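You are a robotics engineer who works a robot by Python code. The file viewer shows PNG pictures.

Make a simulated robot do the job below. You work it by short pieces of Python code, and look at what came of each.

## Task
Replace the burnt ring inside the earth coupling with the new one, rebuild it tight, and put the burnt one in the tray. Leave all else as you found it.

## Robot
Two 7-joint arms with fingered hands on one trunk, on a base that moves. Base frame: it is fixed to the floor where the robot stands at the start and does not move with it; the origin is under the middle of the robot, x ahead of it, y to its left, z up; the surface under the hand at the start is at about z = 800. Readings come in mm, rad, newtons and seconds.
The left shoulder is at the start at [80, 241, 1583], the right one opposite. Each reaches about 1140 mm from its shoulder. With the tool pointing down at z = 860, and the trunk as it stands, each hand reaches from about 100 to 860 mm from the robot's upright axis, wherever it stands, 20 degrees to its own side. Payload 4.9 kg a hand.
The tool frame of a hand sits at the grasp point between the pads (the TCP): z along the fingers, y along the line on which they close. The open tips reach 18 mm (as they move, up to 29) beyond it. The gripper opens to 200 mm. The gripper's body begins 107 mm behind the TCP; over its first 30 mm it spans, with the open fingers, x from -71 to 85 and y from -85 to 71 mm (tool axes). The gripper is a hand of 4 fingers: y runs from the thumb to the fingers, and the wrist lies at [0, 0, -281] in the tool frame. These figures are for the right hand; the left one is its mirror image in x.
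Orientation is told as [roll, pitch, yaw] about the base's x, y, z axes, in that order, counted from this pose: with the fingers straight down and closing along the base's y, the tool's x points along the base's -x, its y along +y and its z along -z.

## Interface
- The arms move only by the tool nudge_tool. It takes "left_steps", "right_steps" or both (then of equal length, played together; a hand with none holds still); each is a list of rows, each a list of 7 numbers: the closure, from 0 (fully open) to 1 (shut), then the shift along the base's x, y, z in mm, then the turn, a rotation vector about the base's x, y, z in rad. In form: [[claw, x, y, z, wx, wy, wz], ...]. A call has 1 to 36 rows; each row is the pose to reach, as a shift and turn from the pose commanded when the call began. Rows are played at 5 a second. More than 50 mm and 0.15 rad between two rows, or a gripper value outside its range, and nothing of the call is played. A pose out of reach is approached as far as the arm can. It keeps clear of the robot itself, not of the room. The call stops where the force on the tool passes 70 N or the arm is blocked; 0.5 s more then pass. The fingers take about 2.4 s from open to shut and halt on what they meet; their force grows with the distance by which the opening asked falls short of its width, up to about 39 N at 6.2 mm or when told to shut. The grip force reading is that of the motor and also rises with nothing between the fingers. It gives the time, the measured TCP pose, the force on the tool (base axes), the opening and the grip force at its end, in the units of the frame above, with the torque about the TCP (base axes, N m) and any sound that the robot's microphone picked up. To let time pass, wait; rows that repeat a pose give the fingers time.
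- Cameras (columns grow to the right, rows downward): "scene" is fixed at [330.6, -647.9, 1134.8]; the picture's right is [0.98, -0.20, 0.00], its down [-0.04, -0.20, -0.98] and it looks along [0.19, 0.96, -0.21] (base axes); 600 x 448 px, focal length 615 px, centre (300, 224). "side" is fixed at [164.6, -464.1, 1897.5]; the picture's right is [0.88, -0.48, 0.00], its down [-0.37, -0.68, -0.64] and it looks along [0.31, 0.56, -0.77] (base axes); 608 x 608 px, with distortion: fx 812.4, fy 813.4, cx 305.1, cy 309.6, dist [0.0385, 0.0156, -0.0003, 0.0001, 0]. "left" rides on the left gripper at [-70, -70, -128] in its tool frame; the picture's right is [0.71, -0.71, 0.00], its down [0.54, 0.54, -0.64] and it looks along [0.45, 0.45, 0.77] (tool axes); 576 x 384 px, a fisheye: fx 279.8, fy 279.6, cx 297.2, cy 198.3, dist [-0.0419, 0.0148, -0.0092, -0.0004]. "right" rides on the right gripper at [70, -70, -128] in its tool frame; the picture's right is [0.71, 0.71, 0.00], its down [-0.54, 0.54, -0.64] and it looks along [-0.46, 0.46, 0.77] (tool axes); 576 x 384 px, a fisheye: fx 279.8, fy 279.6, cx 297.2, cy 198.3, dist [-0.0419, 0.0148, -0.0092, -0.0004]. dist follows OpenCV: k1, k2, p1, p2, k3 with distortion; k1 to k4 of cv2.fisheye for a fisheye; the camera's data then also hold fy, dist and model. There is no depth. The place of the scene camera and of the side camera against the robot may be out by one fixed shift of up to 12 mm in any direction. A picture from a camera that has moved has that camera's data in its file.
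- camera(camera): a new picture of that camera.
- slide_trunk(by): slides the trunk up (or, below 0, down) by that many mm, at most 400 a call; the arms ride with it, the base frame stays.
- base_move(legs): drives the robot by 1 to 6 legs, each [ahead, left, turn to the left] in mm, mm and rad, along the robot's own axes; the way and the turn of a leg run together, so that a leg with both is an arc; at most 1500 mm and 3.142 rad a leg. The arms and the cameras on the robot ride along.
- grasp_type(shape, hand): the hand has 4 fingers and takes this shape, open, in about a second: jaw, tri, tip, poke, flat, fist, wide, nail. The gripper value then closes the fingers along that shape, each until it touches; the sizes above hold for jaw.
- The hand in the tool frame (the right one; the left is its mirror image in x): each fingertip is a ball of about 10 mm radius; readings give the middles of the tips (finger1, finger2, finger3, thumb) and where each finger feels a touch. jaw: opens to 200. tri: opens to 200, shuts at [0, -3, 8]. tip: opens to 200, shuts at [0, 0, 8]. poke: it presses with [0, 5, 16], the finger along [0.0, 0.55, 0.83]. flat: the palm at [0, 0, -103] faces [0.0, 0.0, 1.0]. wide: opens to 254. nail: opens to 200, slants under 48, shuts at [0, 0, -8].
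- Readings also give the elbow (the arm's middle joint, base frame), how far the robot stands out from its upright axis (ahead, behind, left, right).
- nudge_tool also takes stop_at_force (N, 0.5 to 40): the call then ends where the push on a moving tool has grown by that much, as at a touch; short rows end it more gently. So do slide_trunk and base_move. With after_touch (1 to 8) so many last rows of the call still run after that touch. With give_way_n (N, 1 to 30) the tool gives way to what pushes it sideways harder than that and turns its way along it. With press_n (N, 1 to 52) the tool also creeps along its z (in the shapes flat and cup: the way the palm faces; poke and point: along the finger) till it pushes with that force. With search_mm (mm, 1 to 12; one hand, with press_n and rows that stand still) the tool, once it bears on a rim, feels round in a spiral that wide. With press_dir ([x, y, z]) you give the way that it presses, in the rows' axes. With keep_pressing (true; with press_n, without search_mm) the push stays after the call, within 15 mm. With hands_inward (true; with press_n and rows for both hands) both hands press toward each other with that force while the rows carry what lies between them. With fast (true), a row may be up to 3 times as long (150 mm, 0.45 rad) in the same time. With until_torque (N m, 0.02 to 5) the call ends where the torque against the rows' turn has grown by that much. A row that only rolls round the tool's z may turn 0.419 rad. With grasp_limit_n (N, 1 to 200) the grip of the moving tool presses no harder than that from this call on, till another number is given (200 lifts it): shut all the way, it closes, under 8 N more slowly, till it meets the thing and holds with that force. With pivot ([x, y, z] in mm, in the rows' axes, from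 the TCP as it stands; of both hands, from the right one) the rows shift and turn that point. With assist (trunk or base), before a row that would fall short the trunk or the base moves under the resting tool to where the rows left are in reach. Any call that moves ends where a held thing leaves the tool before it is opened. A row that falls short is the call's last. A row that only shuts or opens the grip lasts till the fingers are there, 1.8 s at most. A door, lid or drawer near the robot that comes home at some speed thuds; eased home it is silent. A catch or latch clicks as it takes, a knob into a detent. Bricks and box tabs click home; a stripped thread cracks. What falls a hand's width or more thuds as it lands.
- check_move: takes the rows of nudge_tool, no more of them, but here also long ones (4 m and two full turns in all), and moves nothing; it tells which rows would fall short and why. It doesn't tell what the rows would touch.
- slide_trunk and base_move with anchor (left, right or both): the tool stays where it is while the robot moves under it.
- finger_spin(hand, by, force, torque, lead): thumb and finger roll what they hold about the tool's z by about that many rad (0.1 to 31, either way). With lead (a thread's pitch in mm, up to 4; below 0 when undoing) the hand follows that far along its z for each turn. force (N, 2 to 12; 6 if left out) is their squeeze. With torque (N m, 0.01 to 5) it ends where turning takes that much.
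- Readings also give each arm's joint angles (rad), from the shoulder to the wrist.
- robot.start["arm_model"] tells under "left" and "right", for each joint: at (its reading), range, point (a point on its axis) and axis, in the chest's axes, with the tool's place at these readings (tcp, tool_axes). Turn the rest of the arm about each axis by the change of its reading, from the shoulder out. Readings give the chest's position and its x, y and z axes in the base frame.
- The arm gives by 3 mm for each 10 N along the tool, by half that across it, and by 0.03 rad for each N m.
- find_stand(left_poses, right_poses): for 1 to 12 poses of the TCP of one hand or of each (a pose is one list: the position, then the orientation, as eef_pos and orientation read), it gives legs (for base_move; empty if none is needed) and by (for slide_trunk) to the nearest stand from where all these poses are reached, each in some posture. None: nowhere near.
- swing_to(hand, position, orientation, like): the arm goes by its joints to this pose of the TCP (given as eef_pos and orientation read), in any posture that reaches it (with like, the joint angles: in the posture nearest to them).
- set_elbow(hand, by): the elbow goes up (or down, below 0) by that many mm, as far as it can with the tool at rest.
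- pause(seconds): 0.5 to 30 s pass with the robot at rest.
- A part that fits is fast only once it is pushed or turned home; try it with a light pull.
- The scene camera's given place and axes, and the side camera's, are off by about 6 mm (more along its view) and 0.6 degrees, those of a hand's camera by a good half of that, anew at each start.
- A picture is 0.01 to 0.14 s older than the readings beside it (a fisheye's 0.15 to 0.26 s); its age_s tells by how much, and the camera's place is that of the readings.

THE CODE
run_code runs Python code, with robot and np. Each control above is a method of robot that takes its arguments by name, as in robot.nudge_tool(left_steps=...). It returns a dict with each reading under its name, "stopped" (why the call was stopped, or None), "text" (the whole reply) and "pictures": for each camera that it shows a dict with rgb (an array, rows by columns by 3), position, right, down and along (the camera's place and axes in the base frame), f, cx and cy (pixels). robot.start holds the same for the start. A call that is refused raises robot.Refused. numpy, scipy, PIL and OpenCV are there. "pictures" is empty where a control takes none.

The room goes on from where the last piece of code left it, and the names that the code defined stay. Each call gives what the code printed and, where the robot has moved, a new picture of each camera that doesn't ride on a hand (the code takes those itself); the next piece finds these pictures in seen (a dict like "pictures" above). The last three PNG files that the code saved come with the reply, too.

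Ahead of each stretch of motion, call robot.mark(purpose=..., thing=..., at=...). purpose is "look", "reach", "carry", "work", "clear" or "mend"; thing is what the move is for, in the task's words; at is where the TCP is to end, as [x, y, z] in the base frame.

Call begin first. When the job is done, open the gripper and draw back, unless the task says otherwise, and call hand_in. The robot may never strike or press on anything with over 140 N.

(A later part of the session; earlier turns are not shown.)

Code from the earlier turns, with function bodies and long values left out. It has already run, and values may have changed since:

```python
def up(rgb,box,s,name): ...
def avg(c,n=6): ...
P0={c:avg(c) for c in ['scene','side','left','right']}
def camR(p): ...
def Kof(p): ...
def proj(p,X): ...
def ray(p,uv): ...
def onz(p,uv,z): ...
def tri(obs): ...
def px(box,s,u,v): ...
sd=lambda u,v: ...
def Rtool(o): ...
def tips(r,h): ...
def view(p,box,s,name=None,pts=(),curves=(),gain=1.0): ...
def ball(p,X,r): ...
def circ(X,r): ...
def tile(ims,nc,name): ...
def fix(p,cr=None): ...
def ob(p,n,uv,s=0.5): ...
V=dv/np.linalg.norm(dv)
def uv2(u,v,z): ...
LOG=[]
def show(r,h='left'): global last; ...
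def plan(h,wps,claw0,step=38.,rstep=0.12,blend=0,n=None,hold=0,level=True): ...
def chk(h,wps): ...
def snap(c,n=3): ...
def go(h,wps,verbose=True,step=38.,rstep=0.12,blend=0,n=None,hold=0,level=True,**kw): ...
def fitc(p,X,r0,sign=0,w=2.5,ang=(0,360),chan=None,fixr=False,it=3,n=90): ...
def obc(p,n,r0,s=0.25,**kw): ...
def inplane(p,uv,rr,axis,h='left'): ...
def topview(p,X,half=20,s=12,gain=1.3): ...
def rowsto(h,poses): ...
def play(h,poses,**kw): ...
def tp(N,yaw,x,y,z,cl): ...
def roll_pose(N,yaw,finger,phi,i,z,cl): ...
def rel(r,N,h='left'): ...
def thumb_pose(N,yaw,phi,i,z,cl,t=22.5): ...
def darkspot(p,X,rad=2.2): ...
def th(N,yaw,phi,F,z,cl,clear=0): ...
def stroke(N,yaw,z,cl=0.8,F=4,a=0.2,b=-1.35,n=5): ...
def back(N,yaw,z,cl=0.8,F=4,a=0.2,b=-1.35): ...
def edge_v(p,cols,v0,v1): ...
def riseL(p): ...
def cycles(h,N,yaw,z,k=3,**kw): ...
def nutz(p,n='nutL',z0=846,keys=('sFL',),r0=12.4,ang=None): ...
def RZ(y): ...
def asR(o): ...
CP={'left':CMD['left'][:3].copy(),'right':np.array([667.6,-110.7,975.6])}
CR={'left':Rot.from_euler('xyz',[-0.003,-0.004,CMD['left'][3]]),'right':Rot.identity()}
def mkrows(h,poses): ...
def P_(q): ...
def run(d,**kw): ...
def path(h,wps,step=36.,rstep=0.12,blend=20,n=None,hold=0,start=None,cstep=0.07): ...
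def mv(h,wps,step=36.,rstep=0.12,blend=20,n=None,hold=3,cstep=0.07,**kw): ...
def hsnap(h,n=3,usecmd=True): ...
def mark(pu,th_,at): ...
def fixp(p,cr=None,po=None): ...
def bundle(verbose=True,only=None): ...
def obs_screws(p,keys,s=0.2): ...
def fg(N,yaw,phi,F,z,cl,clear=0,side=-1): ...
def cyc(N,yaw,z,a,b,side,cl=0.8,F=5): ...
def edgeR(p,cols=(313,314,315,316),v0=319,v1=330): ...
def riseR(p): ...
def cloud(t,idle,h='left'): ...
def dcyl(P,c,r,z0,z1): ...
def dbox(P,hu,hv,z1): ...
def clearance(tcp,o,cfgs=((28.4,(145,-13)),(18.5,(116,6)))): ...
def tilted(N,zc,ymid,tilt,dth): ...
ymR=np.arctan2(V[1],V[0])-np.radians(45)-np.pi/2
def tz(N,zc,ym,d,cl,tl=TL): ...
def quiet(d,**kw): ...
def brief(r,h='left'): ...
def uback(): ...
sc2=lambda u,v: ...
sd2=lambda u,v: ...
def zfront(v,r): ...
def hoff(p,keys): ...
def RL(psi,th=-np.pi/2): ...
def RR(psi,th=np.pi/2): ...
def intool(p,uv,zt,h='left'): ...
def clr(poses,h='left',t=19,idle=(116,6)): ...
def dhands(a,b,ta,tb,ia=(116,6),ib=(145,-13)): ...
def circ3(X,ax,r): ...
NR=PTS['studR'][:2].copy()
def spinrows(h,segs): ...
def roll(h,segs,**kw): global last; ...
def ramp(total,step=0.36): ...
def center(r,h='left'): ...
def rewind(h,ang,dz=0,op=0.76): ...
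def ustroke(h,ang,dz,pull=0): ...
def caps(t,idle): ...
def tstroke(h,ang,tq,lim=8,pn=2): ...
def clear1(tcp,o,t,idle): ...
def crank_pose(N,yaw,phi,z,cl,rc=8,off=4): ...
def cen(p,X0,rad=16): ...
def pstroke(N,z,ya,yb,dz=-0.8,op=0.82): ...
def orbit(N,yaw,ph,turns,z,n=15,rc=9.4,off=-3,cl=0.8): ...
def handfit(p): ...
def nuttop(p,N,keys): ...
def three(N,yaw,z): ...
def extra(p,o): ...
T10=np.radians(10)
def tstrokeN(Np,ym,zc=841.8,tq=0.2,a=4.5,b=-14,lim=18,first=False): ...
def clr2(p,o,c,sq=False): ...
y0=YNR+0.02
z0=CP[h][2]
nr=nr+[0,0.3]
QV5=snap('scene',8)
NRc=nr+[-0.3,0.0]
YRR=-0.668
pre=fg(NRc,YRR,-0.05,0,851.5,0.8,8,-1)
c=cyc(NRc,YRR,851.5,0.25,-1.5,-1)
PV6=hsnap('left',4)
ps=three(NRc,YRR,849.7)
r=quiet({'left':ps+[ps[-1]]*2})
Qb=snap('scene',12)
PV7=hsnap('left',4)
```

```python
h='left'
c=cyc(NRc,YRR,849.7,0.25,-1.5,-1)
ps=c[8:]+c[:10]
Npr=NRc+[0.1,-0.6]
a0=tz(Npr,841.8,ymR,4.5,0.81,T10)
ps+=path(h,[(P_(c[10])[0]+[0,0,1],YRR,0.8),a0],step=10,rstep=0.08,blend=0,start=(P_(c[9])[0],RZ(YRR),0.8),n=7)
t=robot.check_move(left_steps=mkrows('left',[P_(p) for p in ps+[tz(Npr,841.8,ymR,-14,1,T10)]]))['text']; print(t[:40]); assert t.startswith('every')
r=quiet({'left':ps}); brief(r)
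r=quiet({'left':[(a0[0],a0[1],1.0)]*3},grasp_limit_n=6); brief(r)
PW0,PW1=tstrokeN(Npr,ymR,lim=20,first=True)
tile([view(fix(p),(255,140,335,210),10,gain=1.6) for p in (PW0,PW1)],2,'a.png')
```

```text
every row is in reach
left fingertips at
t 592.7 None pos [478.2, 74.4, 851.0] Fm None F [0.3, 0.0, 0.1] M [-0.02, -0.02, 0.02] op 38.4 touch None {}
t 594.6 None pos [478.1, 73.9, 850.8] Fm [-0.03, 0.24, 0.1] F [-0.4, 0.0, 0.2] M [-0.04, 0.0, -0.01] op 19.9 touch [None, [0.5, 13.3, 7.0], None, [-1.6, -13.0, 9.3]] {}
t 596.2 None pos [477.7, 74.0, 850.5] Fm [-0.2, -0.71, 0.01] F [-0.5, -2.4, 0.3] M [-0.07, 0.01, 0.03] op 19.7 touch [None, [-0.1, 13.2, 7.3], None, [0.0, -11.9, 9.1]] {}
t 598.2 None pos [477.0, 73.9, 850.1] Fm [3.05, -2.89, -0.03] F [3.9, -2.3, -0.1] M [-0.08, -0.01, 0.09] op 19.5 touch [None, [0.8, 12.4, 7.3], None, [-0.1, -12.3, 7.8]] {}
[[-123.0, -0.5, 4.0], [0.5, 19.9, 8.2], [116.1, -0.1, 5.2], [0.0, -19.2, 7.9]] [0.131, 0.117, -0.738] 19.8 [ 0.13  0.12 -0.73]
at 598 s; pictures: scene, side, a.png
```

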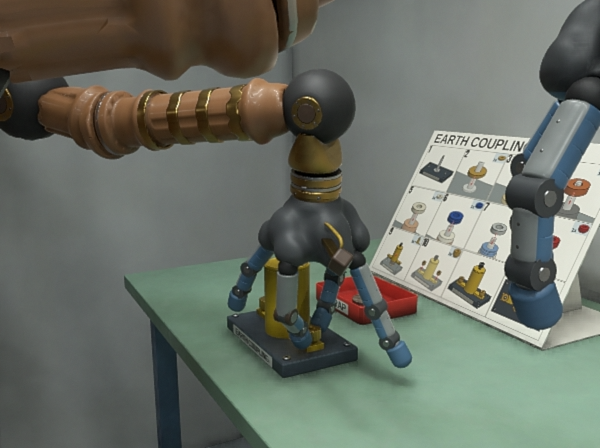

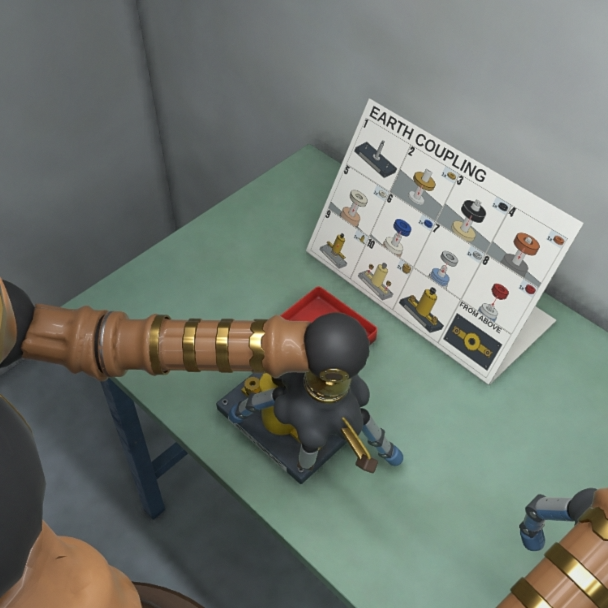

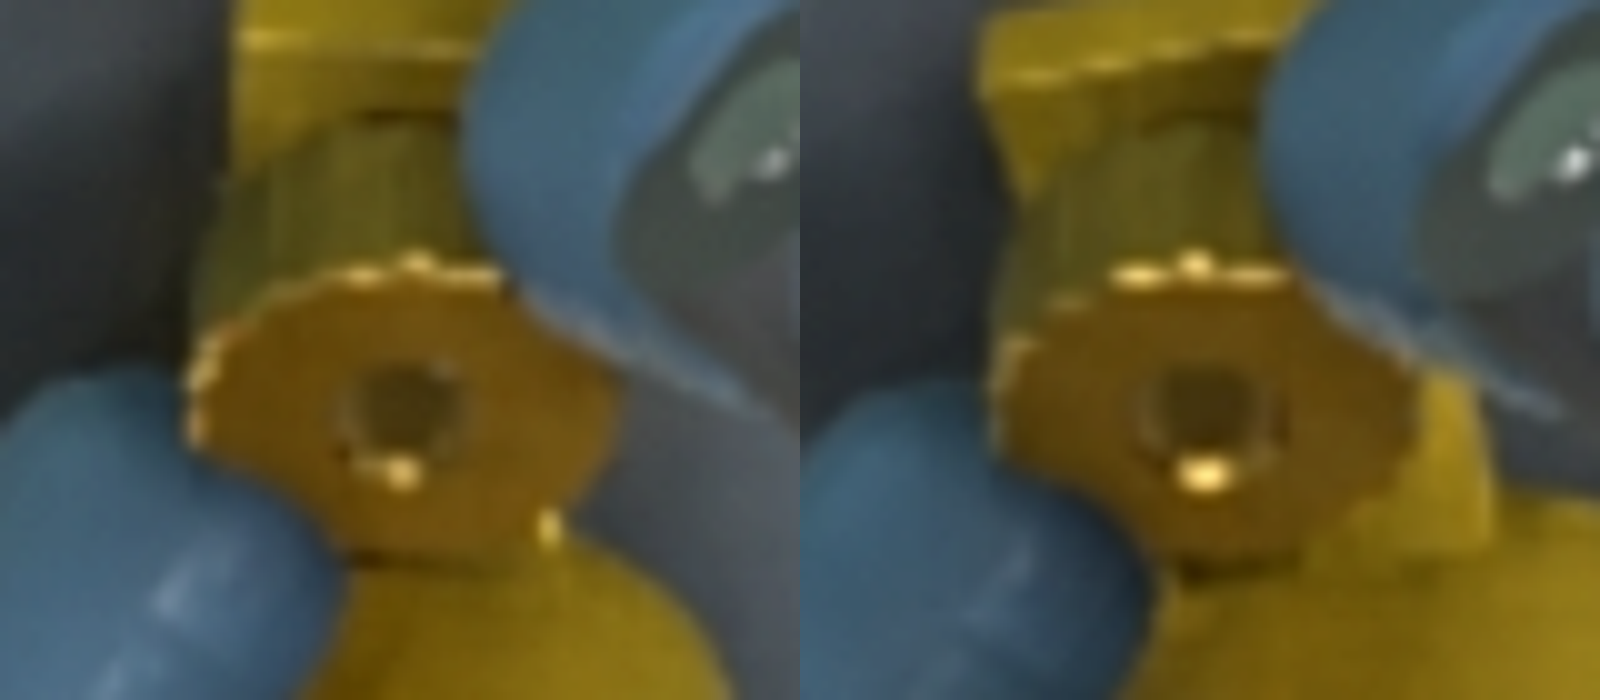

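```python
Npr=Npr+[0.6,-0.8]
PW2,PW3=tstrokeN(Npr,ymR,zc=840.8,lim=20)
tile([view(fix(p),(255,140,335,210),10,gain=1.6) for p in (PW0,PW1,PW2,PW3)],2,'a.png')
```

```text
t 601.3 None pos [477.3, 74.3, 848.3] Fm [-0.54, -0.02, 0.1] F [-1.3, 0.2, -0.1] M [-0.09, 0.02, -0.06] op 22.8 touch [None, [0.7, 14.2, 7.6], None, [-0.9, -13.0, 9.0]] {}
t 603.6 None pos [477.1, 72.4, 847.8] Fm [-0.78, -1.31, -0.22] F [-0.8, -0.5, -1.1] M [-0.11, 0.03, 0.11] op 22.3 touch [None, [2.8, 13.7, 6.9], None, [-0.1, -11.3, 7.6]] {}
[[-114.6, -0.1, 6.2], [3.2, 19.9, 6.2], [114.9, -0.6, 6.0], [-0.3, -19.5, 7.5]] [0.13, 0.121, -0.738] 19.9 [ 0.13  0.12 -0.73]
at 604 s; pictures: scene, side, a.png
```

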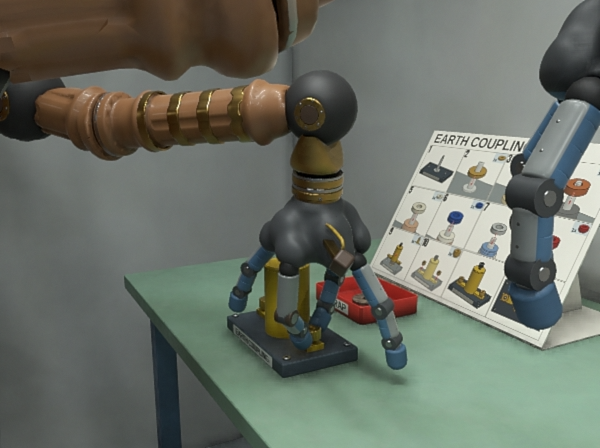

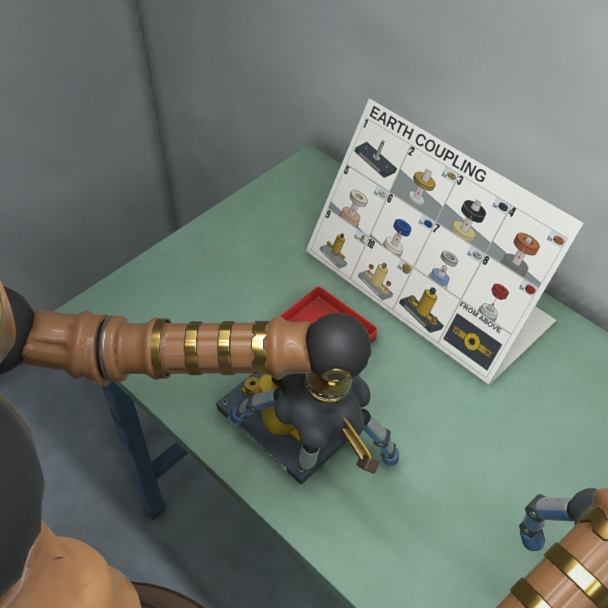

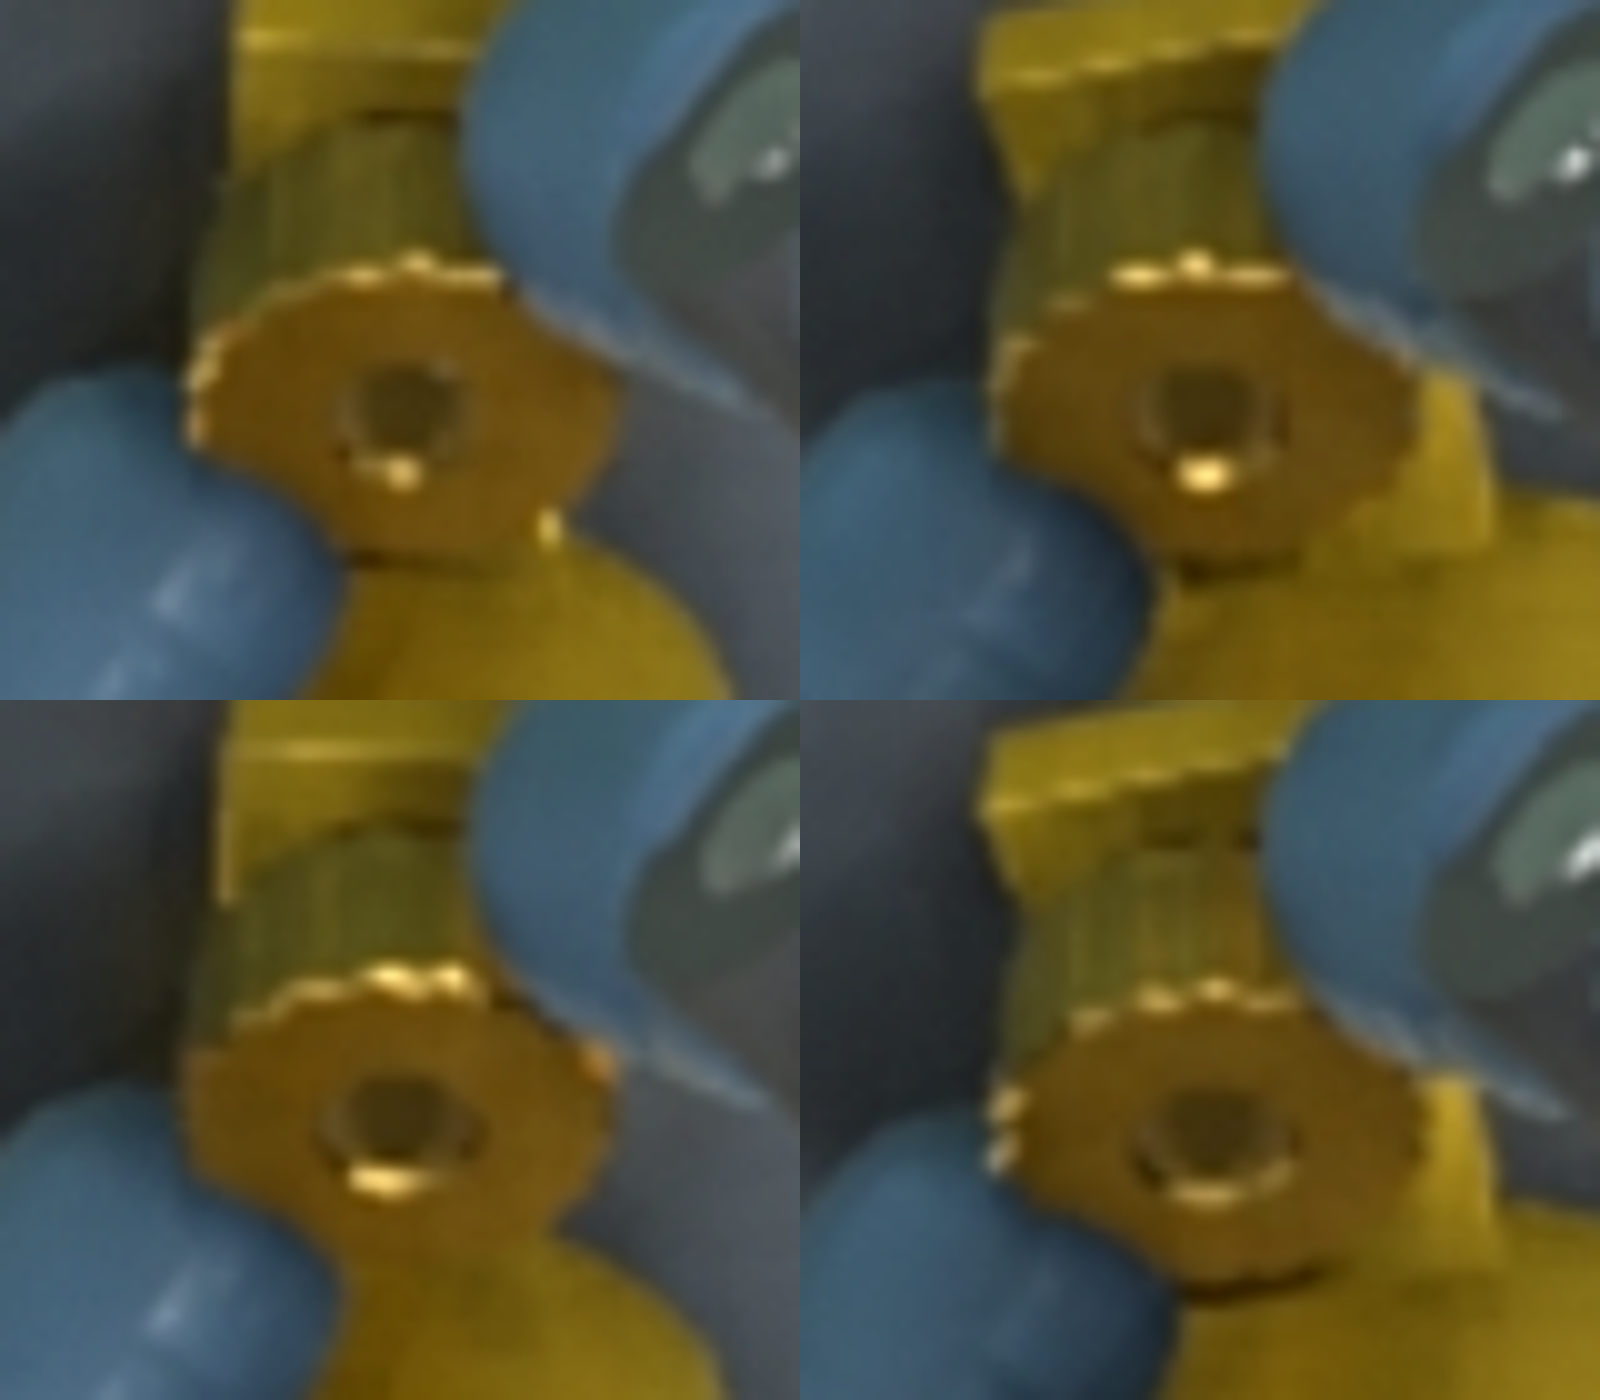

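```python
h='left'
zc=841.0; a,b=5.0,-15
ps=[tz(Npr,zc,ymR,-14,0.82,T10)]*2+[tz(Npr,zc,ymR,d,0.82,T10) for d in (-9,-2,a)]+[tz(Npr,zc,ymR,a,1.0,T10)]*5
r=quiet({'left':ps},grasp_limit_n=6); brief(r); PW4=hsnap('left',4)
ps=[tz(Npr,zc,ymR,a,1.0,T10)]*2+[tz(Npr,zc,ymR,d,1.0,T10) for d in np.linspace(a-2,b,8)]+[tz(Npr,zc,ymR,b,1.0,T10)]*2
r=quiet({'left':ps},grasp_limit_n=19,until_torque=0.22); brief(r); print(r['left_fingertips'],r['left_orientation']); PW5=hsnap('left',4)
tile([view(fix(p),(255,140,335,210),10,gain=1.6) for p in (PW2,PW3,PW4,PW5)],2,'a.png')
for L in LOG[19:24]: print(L['t'],L['left_orientation'],L['left_moment'],L['left_finger_force'],L['stopped'])
```

```text
t 607.7 None pos [477.4, 74.1, 849.2] Fm [0.06, -0.14, 0.05] F [-0.4, 0.3, 0.1] M [-0.04, 0.01, -0.01] op 23.2 touch [None, [-0.4, 14.2, 7.1], None, [0.1, -13.2, 9.0]] {}
t 610.6 None pos [477.1, 73.8, 849.1] Fm [-0.45, -0.64, 0.03] F [-0.8, -0.5, 0.0] M [-0.07, 0.04, 0.1] op 21.4 touch [None, [1.8, 13.2, 7.7], None, [0.0, -12.0, 7.3]] {}
[[-115.7, -0.6, 6.7], [1.9, 19.7, 7.9], [115.1, 0.6, 6.7], [-0.1, -18.5, 6.9]] [0.128, 0.126, -0.759]
94.5 [0.002, -0.002, -0.62] [0.03, 0.0, -0.04] 0.1 None
97.7 [0.002, -0.002, -0.62] [0.01, -0.02, 0.01] 19.7 None
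98.3 [0.0, 0.0, -0.572] [0.03, 0.01, -0.04] 20.2 None
99.3 [0.003, 0.002, -0.513] [0.02, 0.01, -0.01] 19.9 None
99.8 [0.002, 0.004, -0.438] [0.02, 0.0, -0.03] 19.4 None
at 611 s; pictures: scene, side, a.png
```

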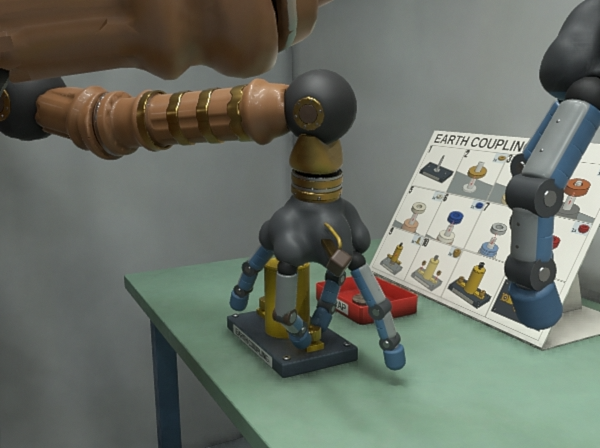

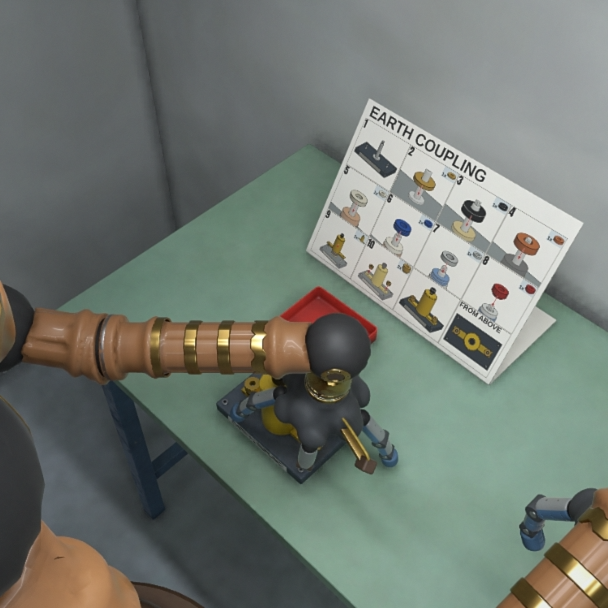

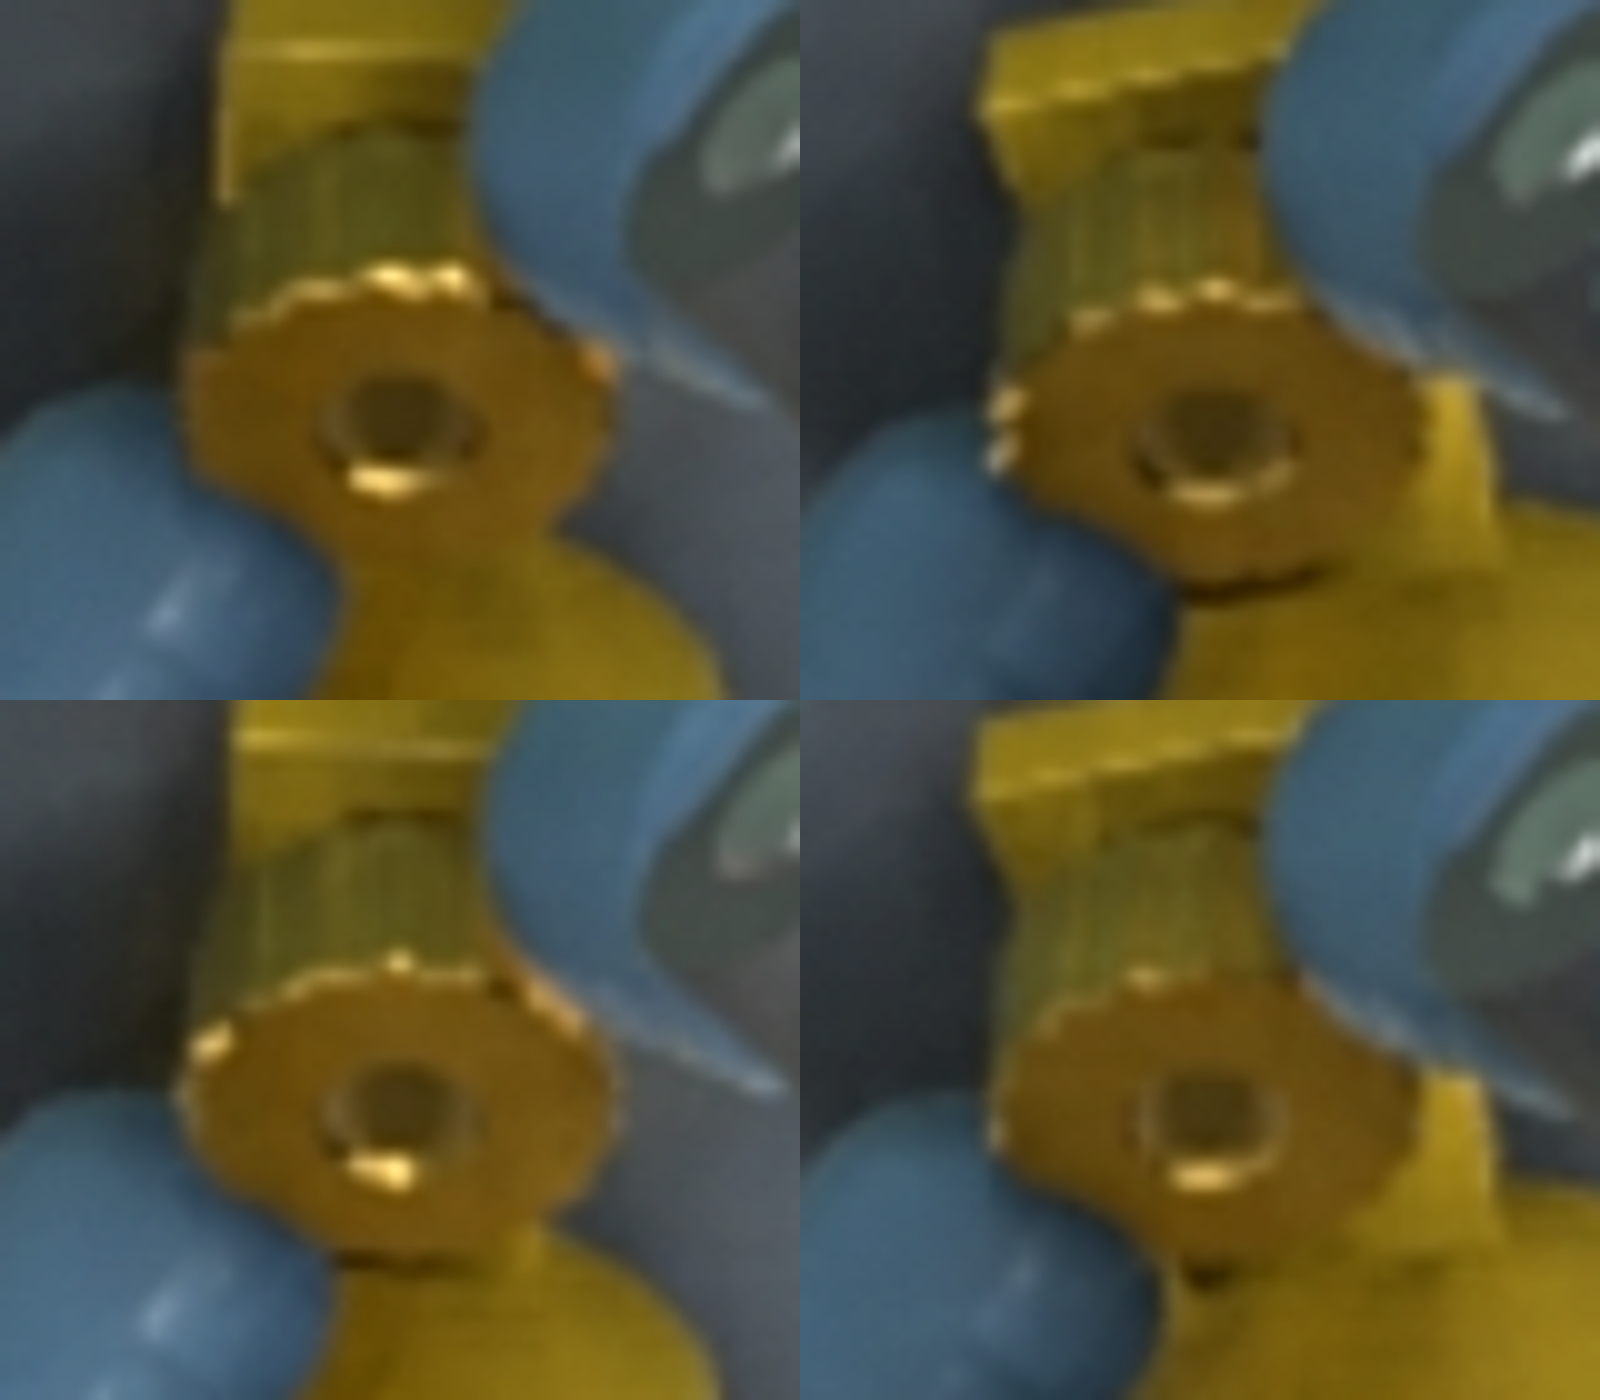

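```python
h='left'
a_=tz(Npr,841.0,ymR,-15,0.81,T10); b_=tz(Npr,843,ymR,-12,0.81,T10)
ps=[a_,a_,b_]
w1=tz(Npr-2*V,875,ymR,-7,0.8,np.radians(7))
endL=np.array([450,370,1040.])
ps+=path(h,[w1,(np.r_[NR-8*V,985],-0.6,0.78),(np.array([465,170,1025.]),-0.55,0.5),(endL,-0.4,0.0)],step=34,rstep=0.12,blend=22,start=b_,hold=2,cstep=0.08)
print([clr2(*q)[:3].tolist() for q in map(P_,ps)])
pr_=[(CP['right'],CR['right'],0.3)]*12+[(CP['right'],CR['right'],c_) for c_ in np.linspace(0.25,0,6)]
t=robot.check_move(left_steps=mkrows('left',[P_(p) for p in ps]))['text']; print(t)
assert t.startswith('every') and min(clr2(*q)[:2].min() for q in map(P_,ps))>=4
mark('clear','earth coupling',endL)
r=run({'left':ps,'right':pr_})
QZ=snap('scene',12); SZ=snap('side',8)
riseL(QZ); riseR(QZ)
p=P0['side']; p['name']='side'
tile([view(fix(q),(220,235,430,385),4) for q in (QZ,P0['scene'])],2,'a.png')
tile([view(fix(q),(40,90,560,600),2) for q in (SZ,P0['side'])],2,'b.png')
tile([view(fix(q),(290,305,335,355),14,gain=1.1) for q in (QZ,P0['scene'])]+[view(fix(q),(245,275,290,325),14,gain=1.1) for q in (QZ,P0['scene'])],2,'c.png')
```

```text
[[13, 24, 60], [13, 24, 60], [15, 27, 67], [15, 29, 73], [13, 36, 91], [14, 32, 113], [29, 34, 135], [54, 45, 156], [63, 44, 152], [74, 56, 152], [85, 63, 159], [92, 68, 169], [94, 72, 168], [99, 80, 167], [107, 93, 168], [118, 109, 171], [133, 127, 177], [145, 141, 183], [149, 146, 185], [149, 146, 185], [149, 146, 185]]
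every row is in reach
left fingertips at the last pose, as now bent (base frame): [[556.0, 325.0, 1033.0], [456.0, 390.0, 1032.0], [345.0, 417.0, 1033.0], [443.0, 353.0, 1033.0]]
t 616.9 stopped None
 pos [450.5, 370.7, 1040.8] ori [0.002, -0.007, -0.415] F [-0.8, 0.1, 0.6] M [0.0, -0.03, 0.01]
 open 199.6 grip 0.0 tips [[-146.0, -0.6, -13.1], [0.0, 109.7, 7.6], [146.4, -0.1, -13.1], [-0.3, -109.7, 7.9]]
   left_mean force : [0.0, 0.02, -0.01]
   right_mean force : [-0.18, -0.14, 0.08]
   left joints allow a turn about the tool's z of : [5.411, -1.571]
   right joints allow a turn about the tool's z of : [4.712, -2.094]
 cmd [ 450.  370. 1040.] [ 0.   0.  -0.4] err [0.5 0.7 0.8] j [1.618, 0.972, -1.957, 2.199, 0.867, -1.646, 1.829]
t 616.9 stopped None
 pos [598.9, -332.3, 1031.4] ori [-0.006, -0.001, 0.249] F [0.0, 0.6, -0.2] M [0.03, 0.0, 0.01]
 open 199.9 grip 0.0 tips [[109.5, -0.5, 8.9], [0.1, 110.2, 7.9], [-108.6, 0.3, 7.9], [0.4, -108.9, 9.0]]
   left_mean force : [0.0, 0.02, -0.01]
   right_mean force : [-0.18, -0.14, 0.08]
   left joints allow a turn about the tool's z of : [5.411, -1.571]
   right joints allow a turn about the tool's z of : [4.712, -2.094]
 cmd [ 600. -330. 1030.] [0.   0.   0.25] err [-1.1 -2.3  1.4] j [1.042, 0.391, -1.086, 1.843, 0.375, -2.0, -1.646]
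rise [0.07 0.05 0.05 0.01] 0.047943599749749766
riseR [-0.1  -0.05  0.12  0.43] 0.1
at 617 s; pictures: scene, side, a.png, c.png
```

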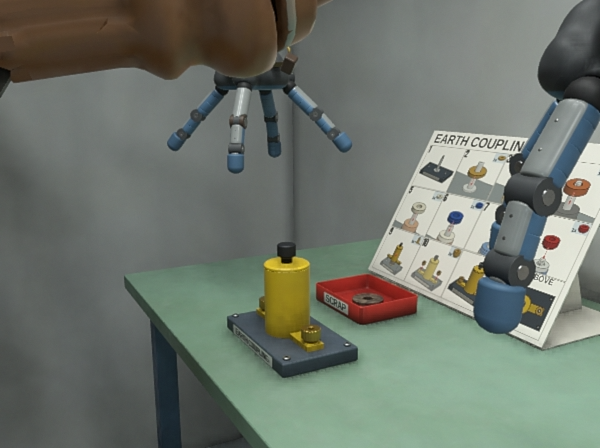

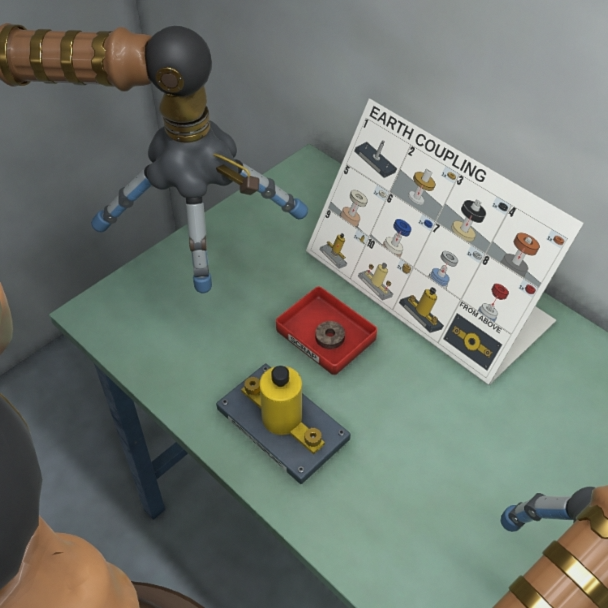

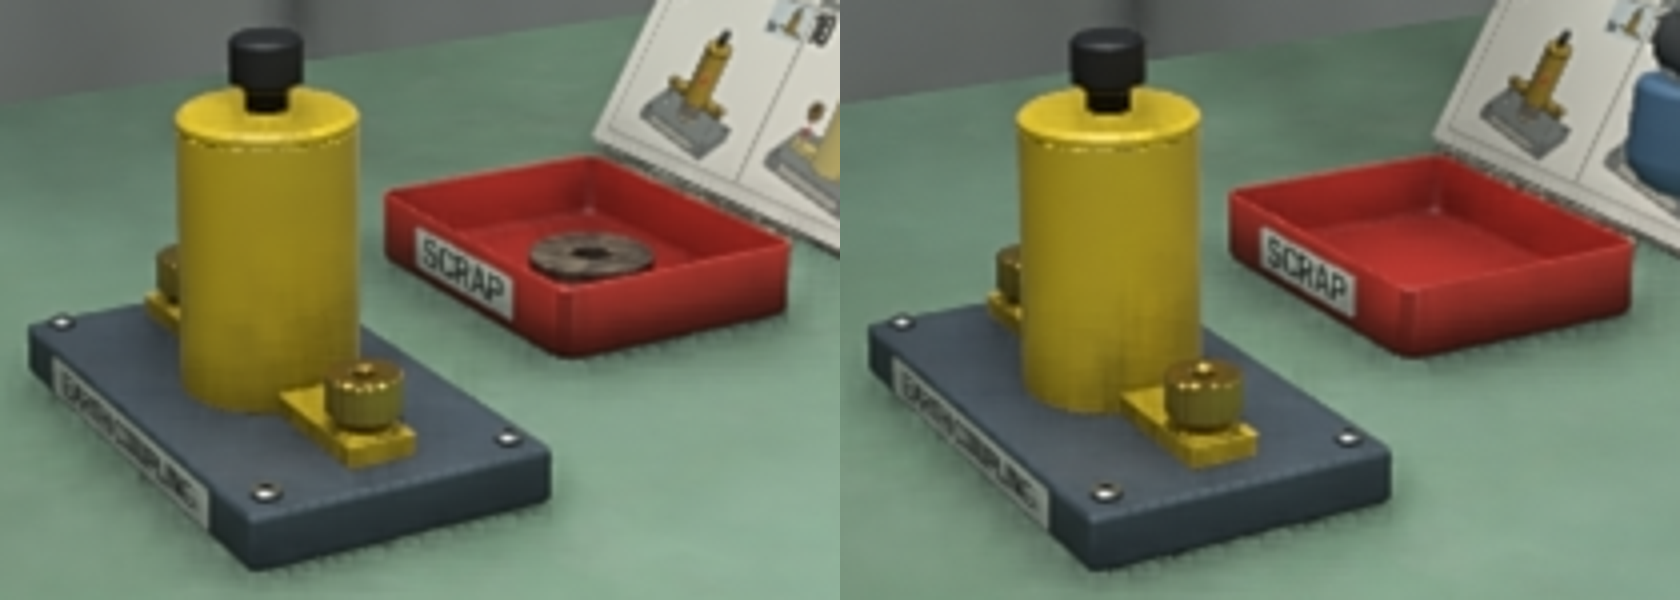

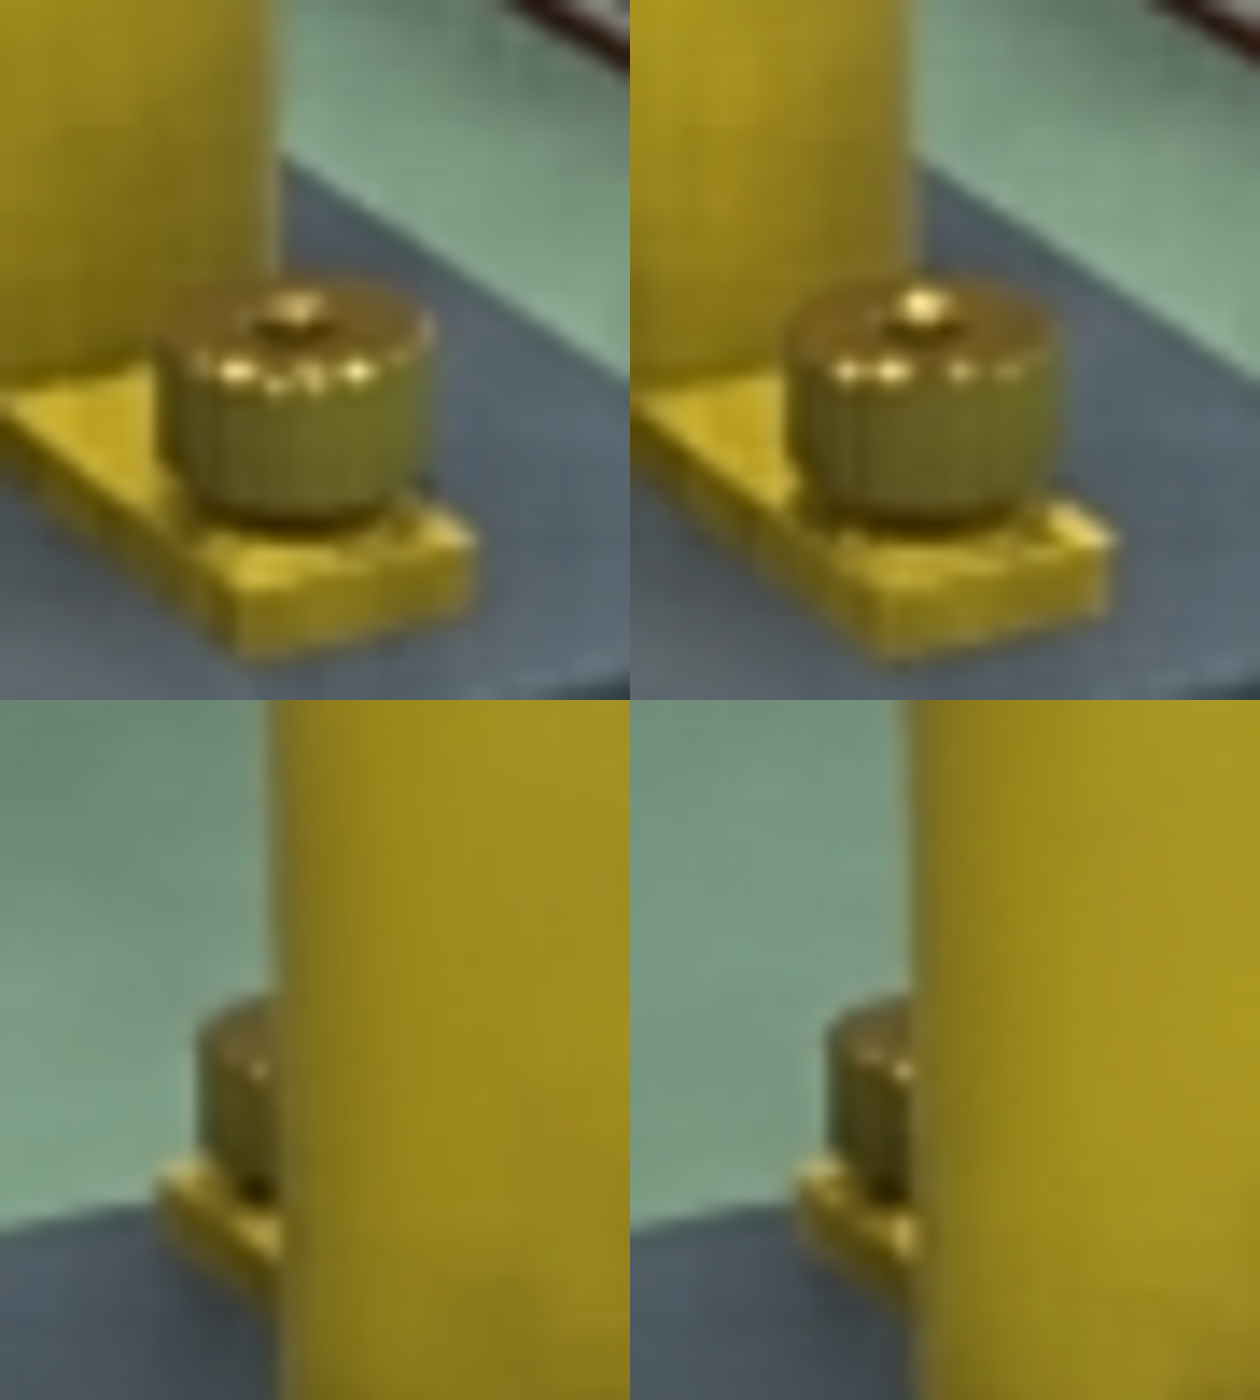

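Request:
hand_in()

```text
Handed in.
```

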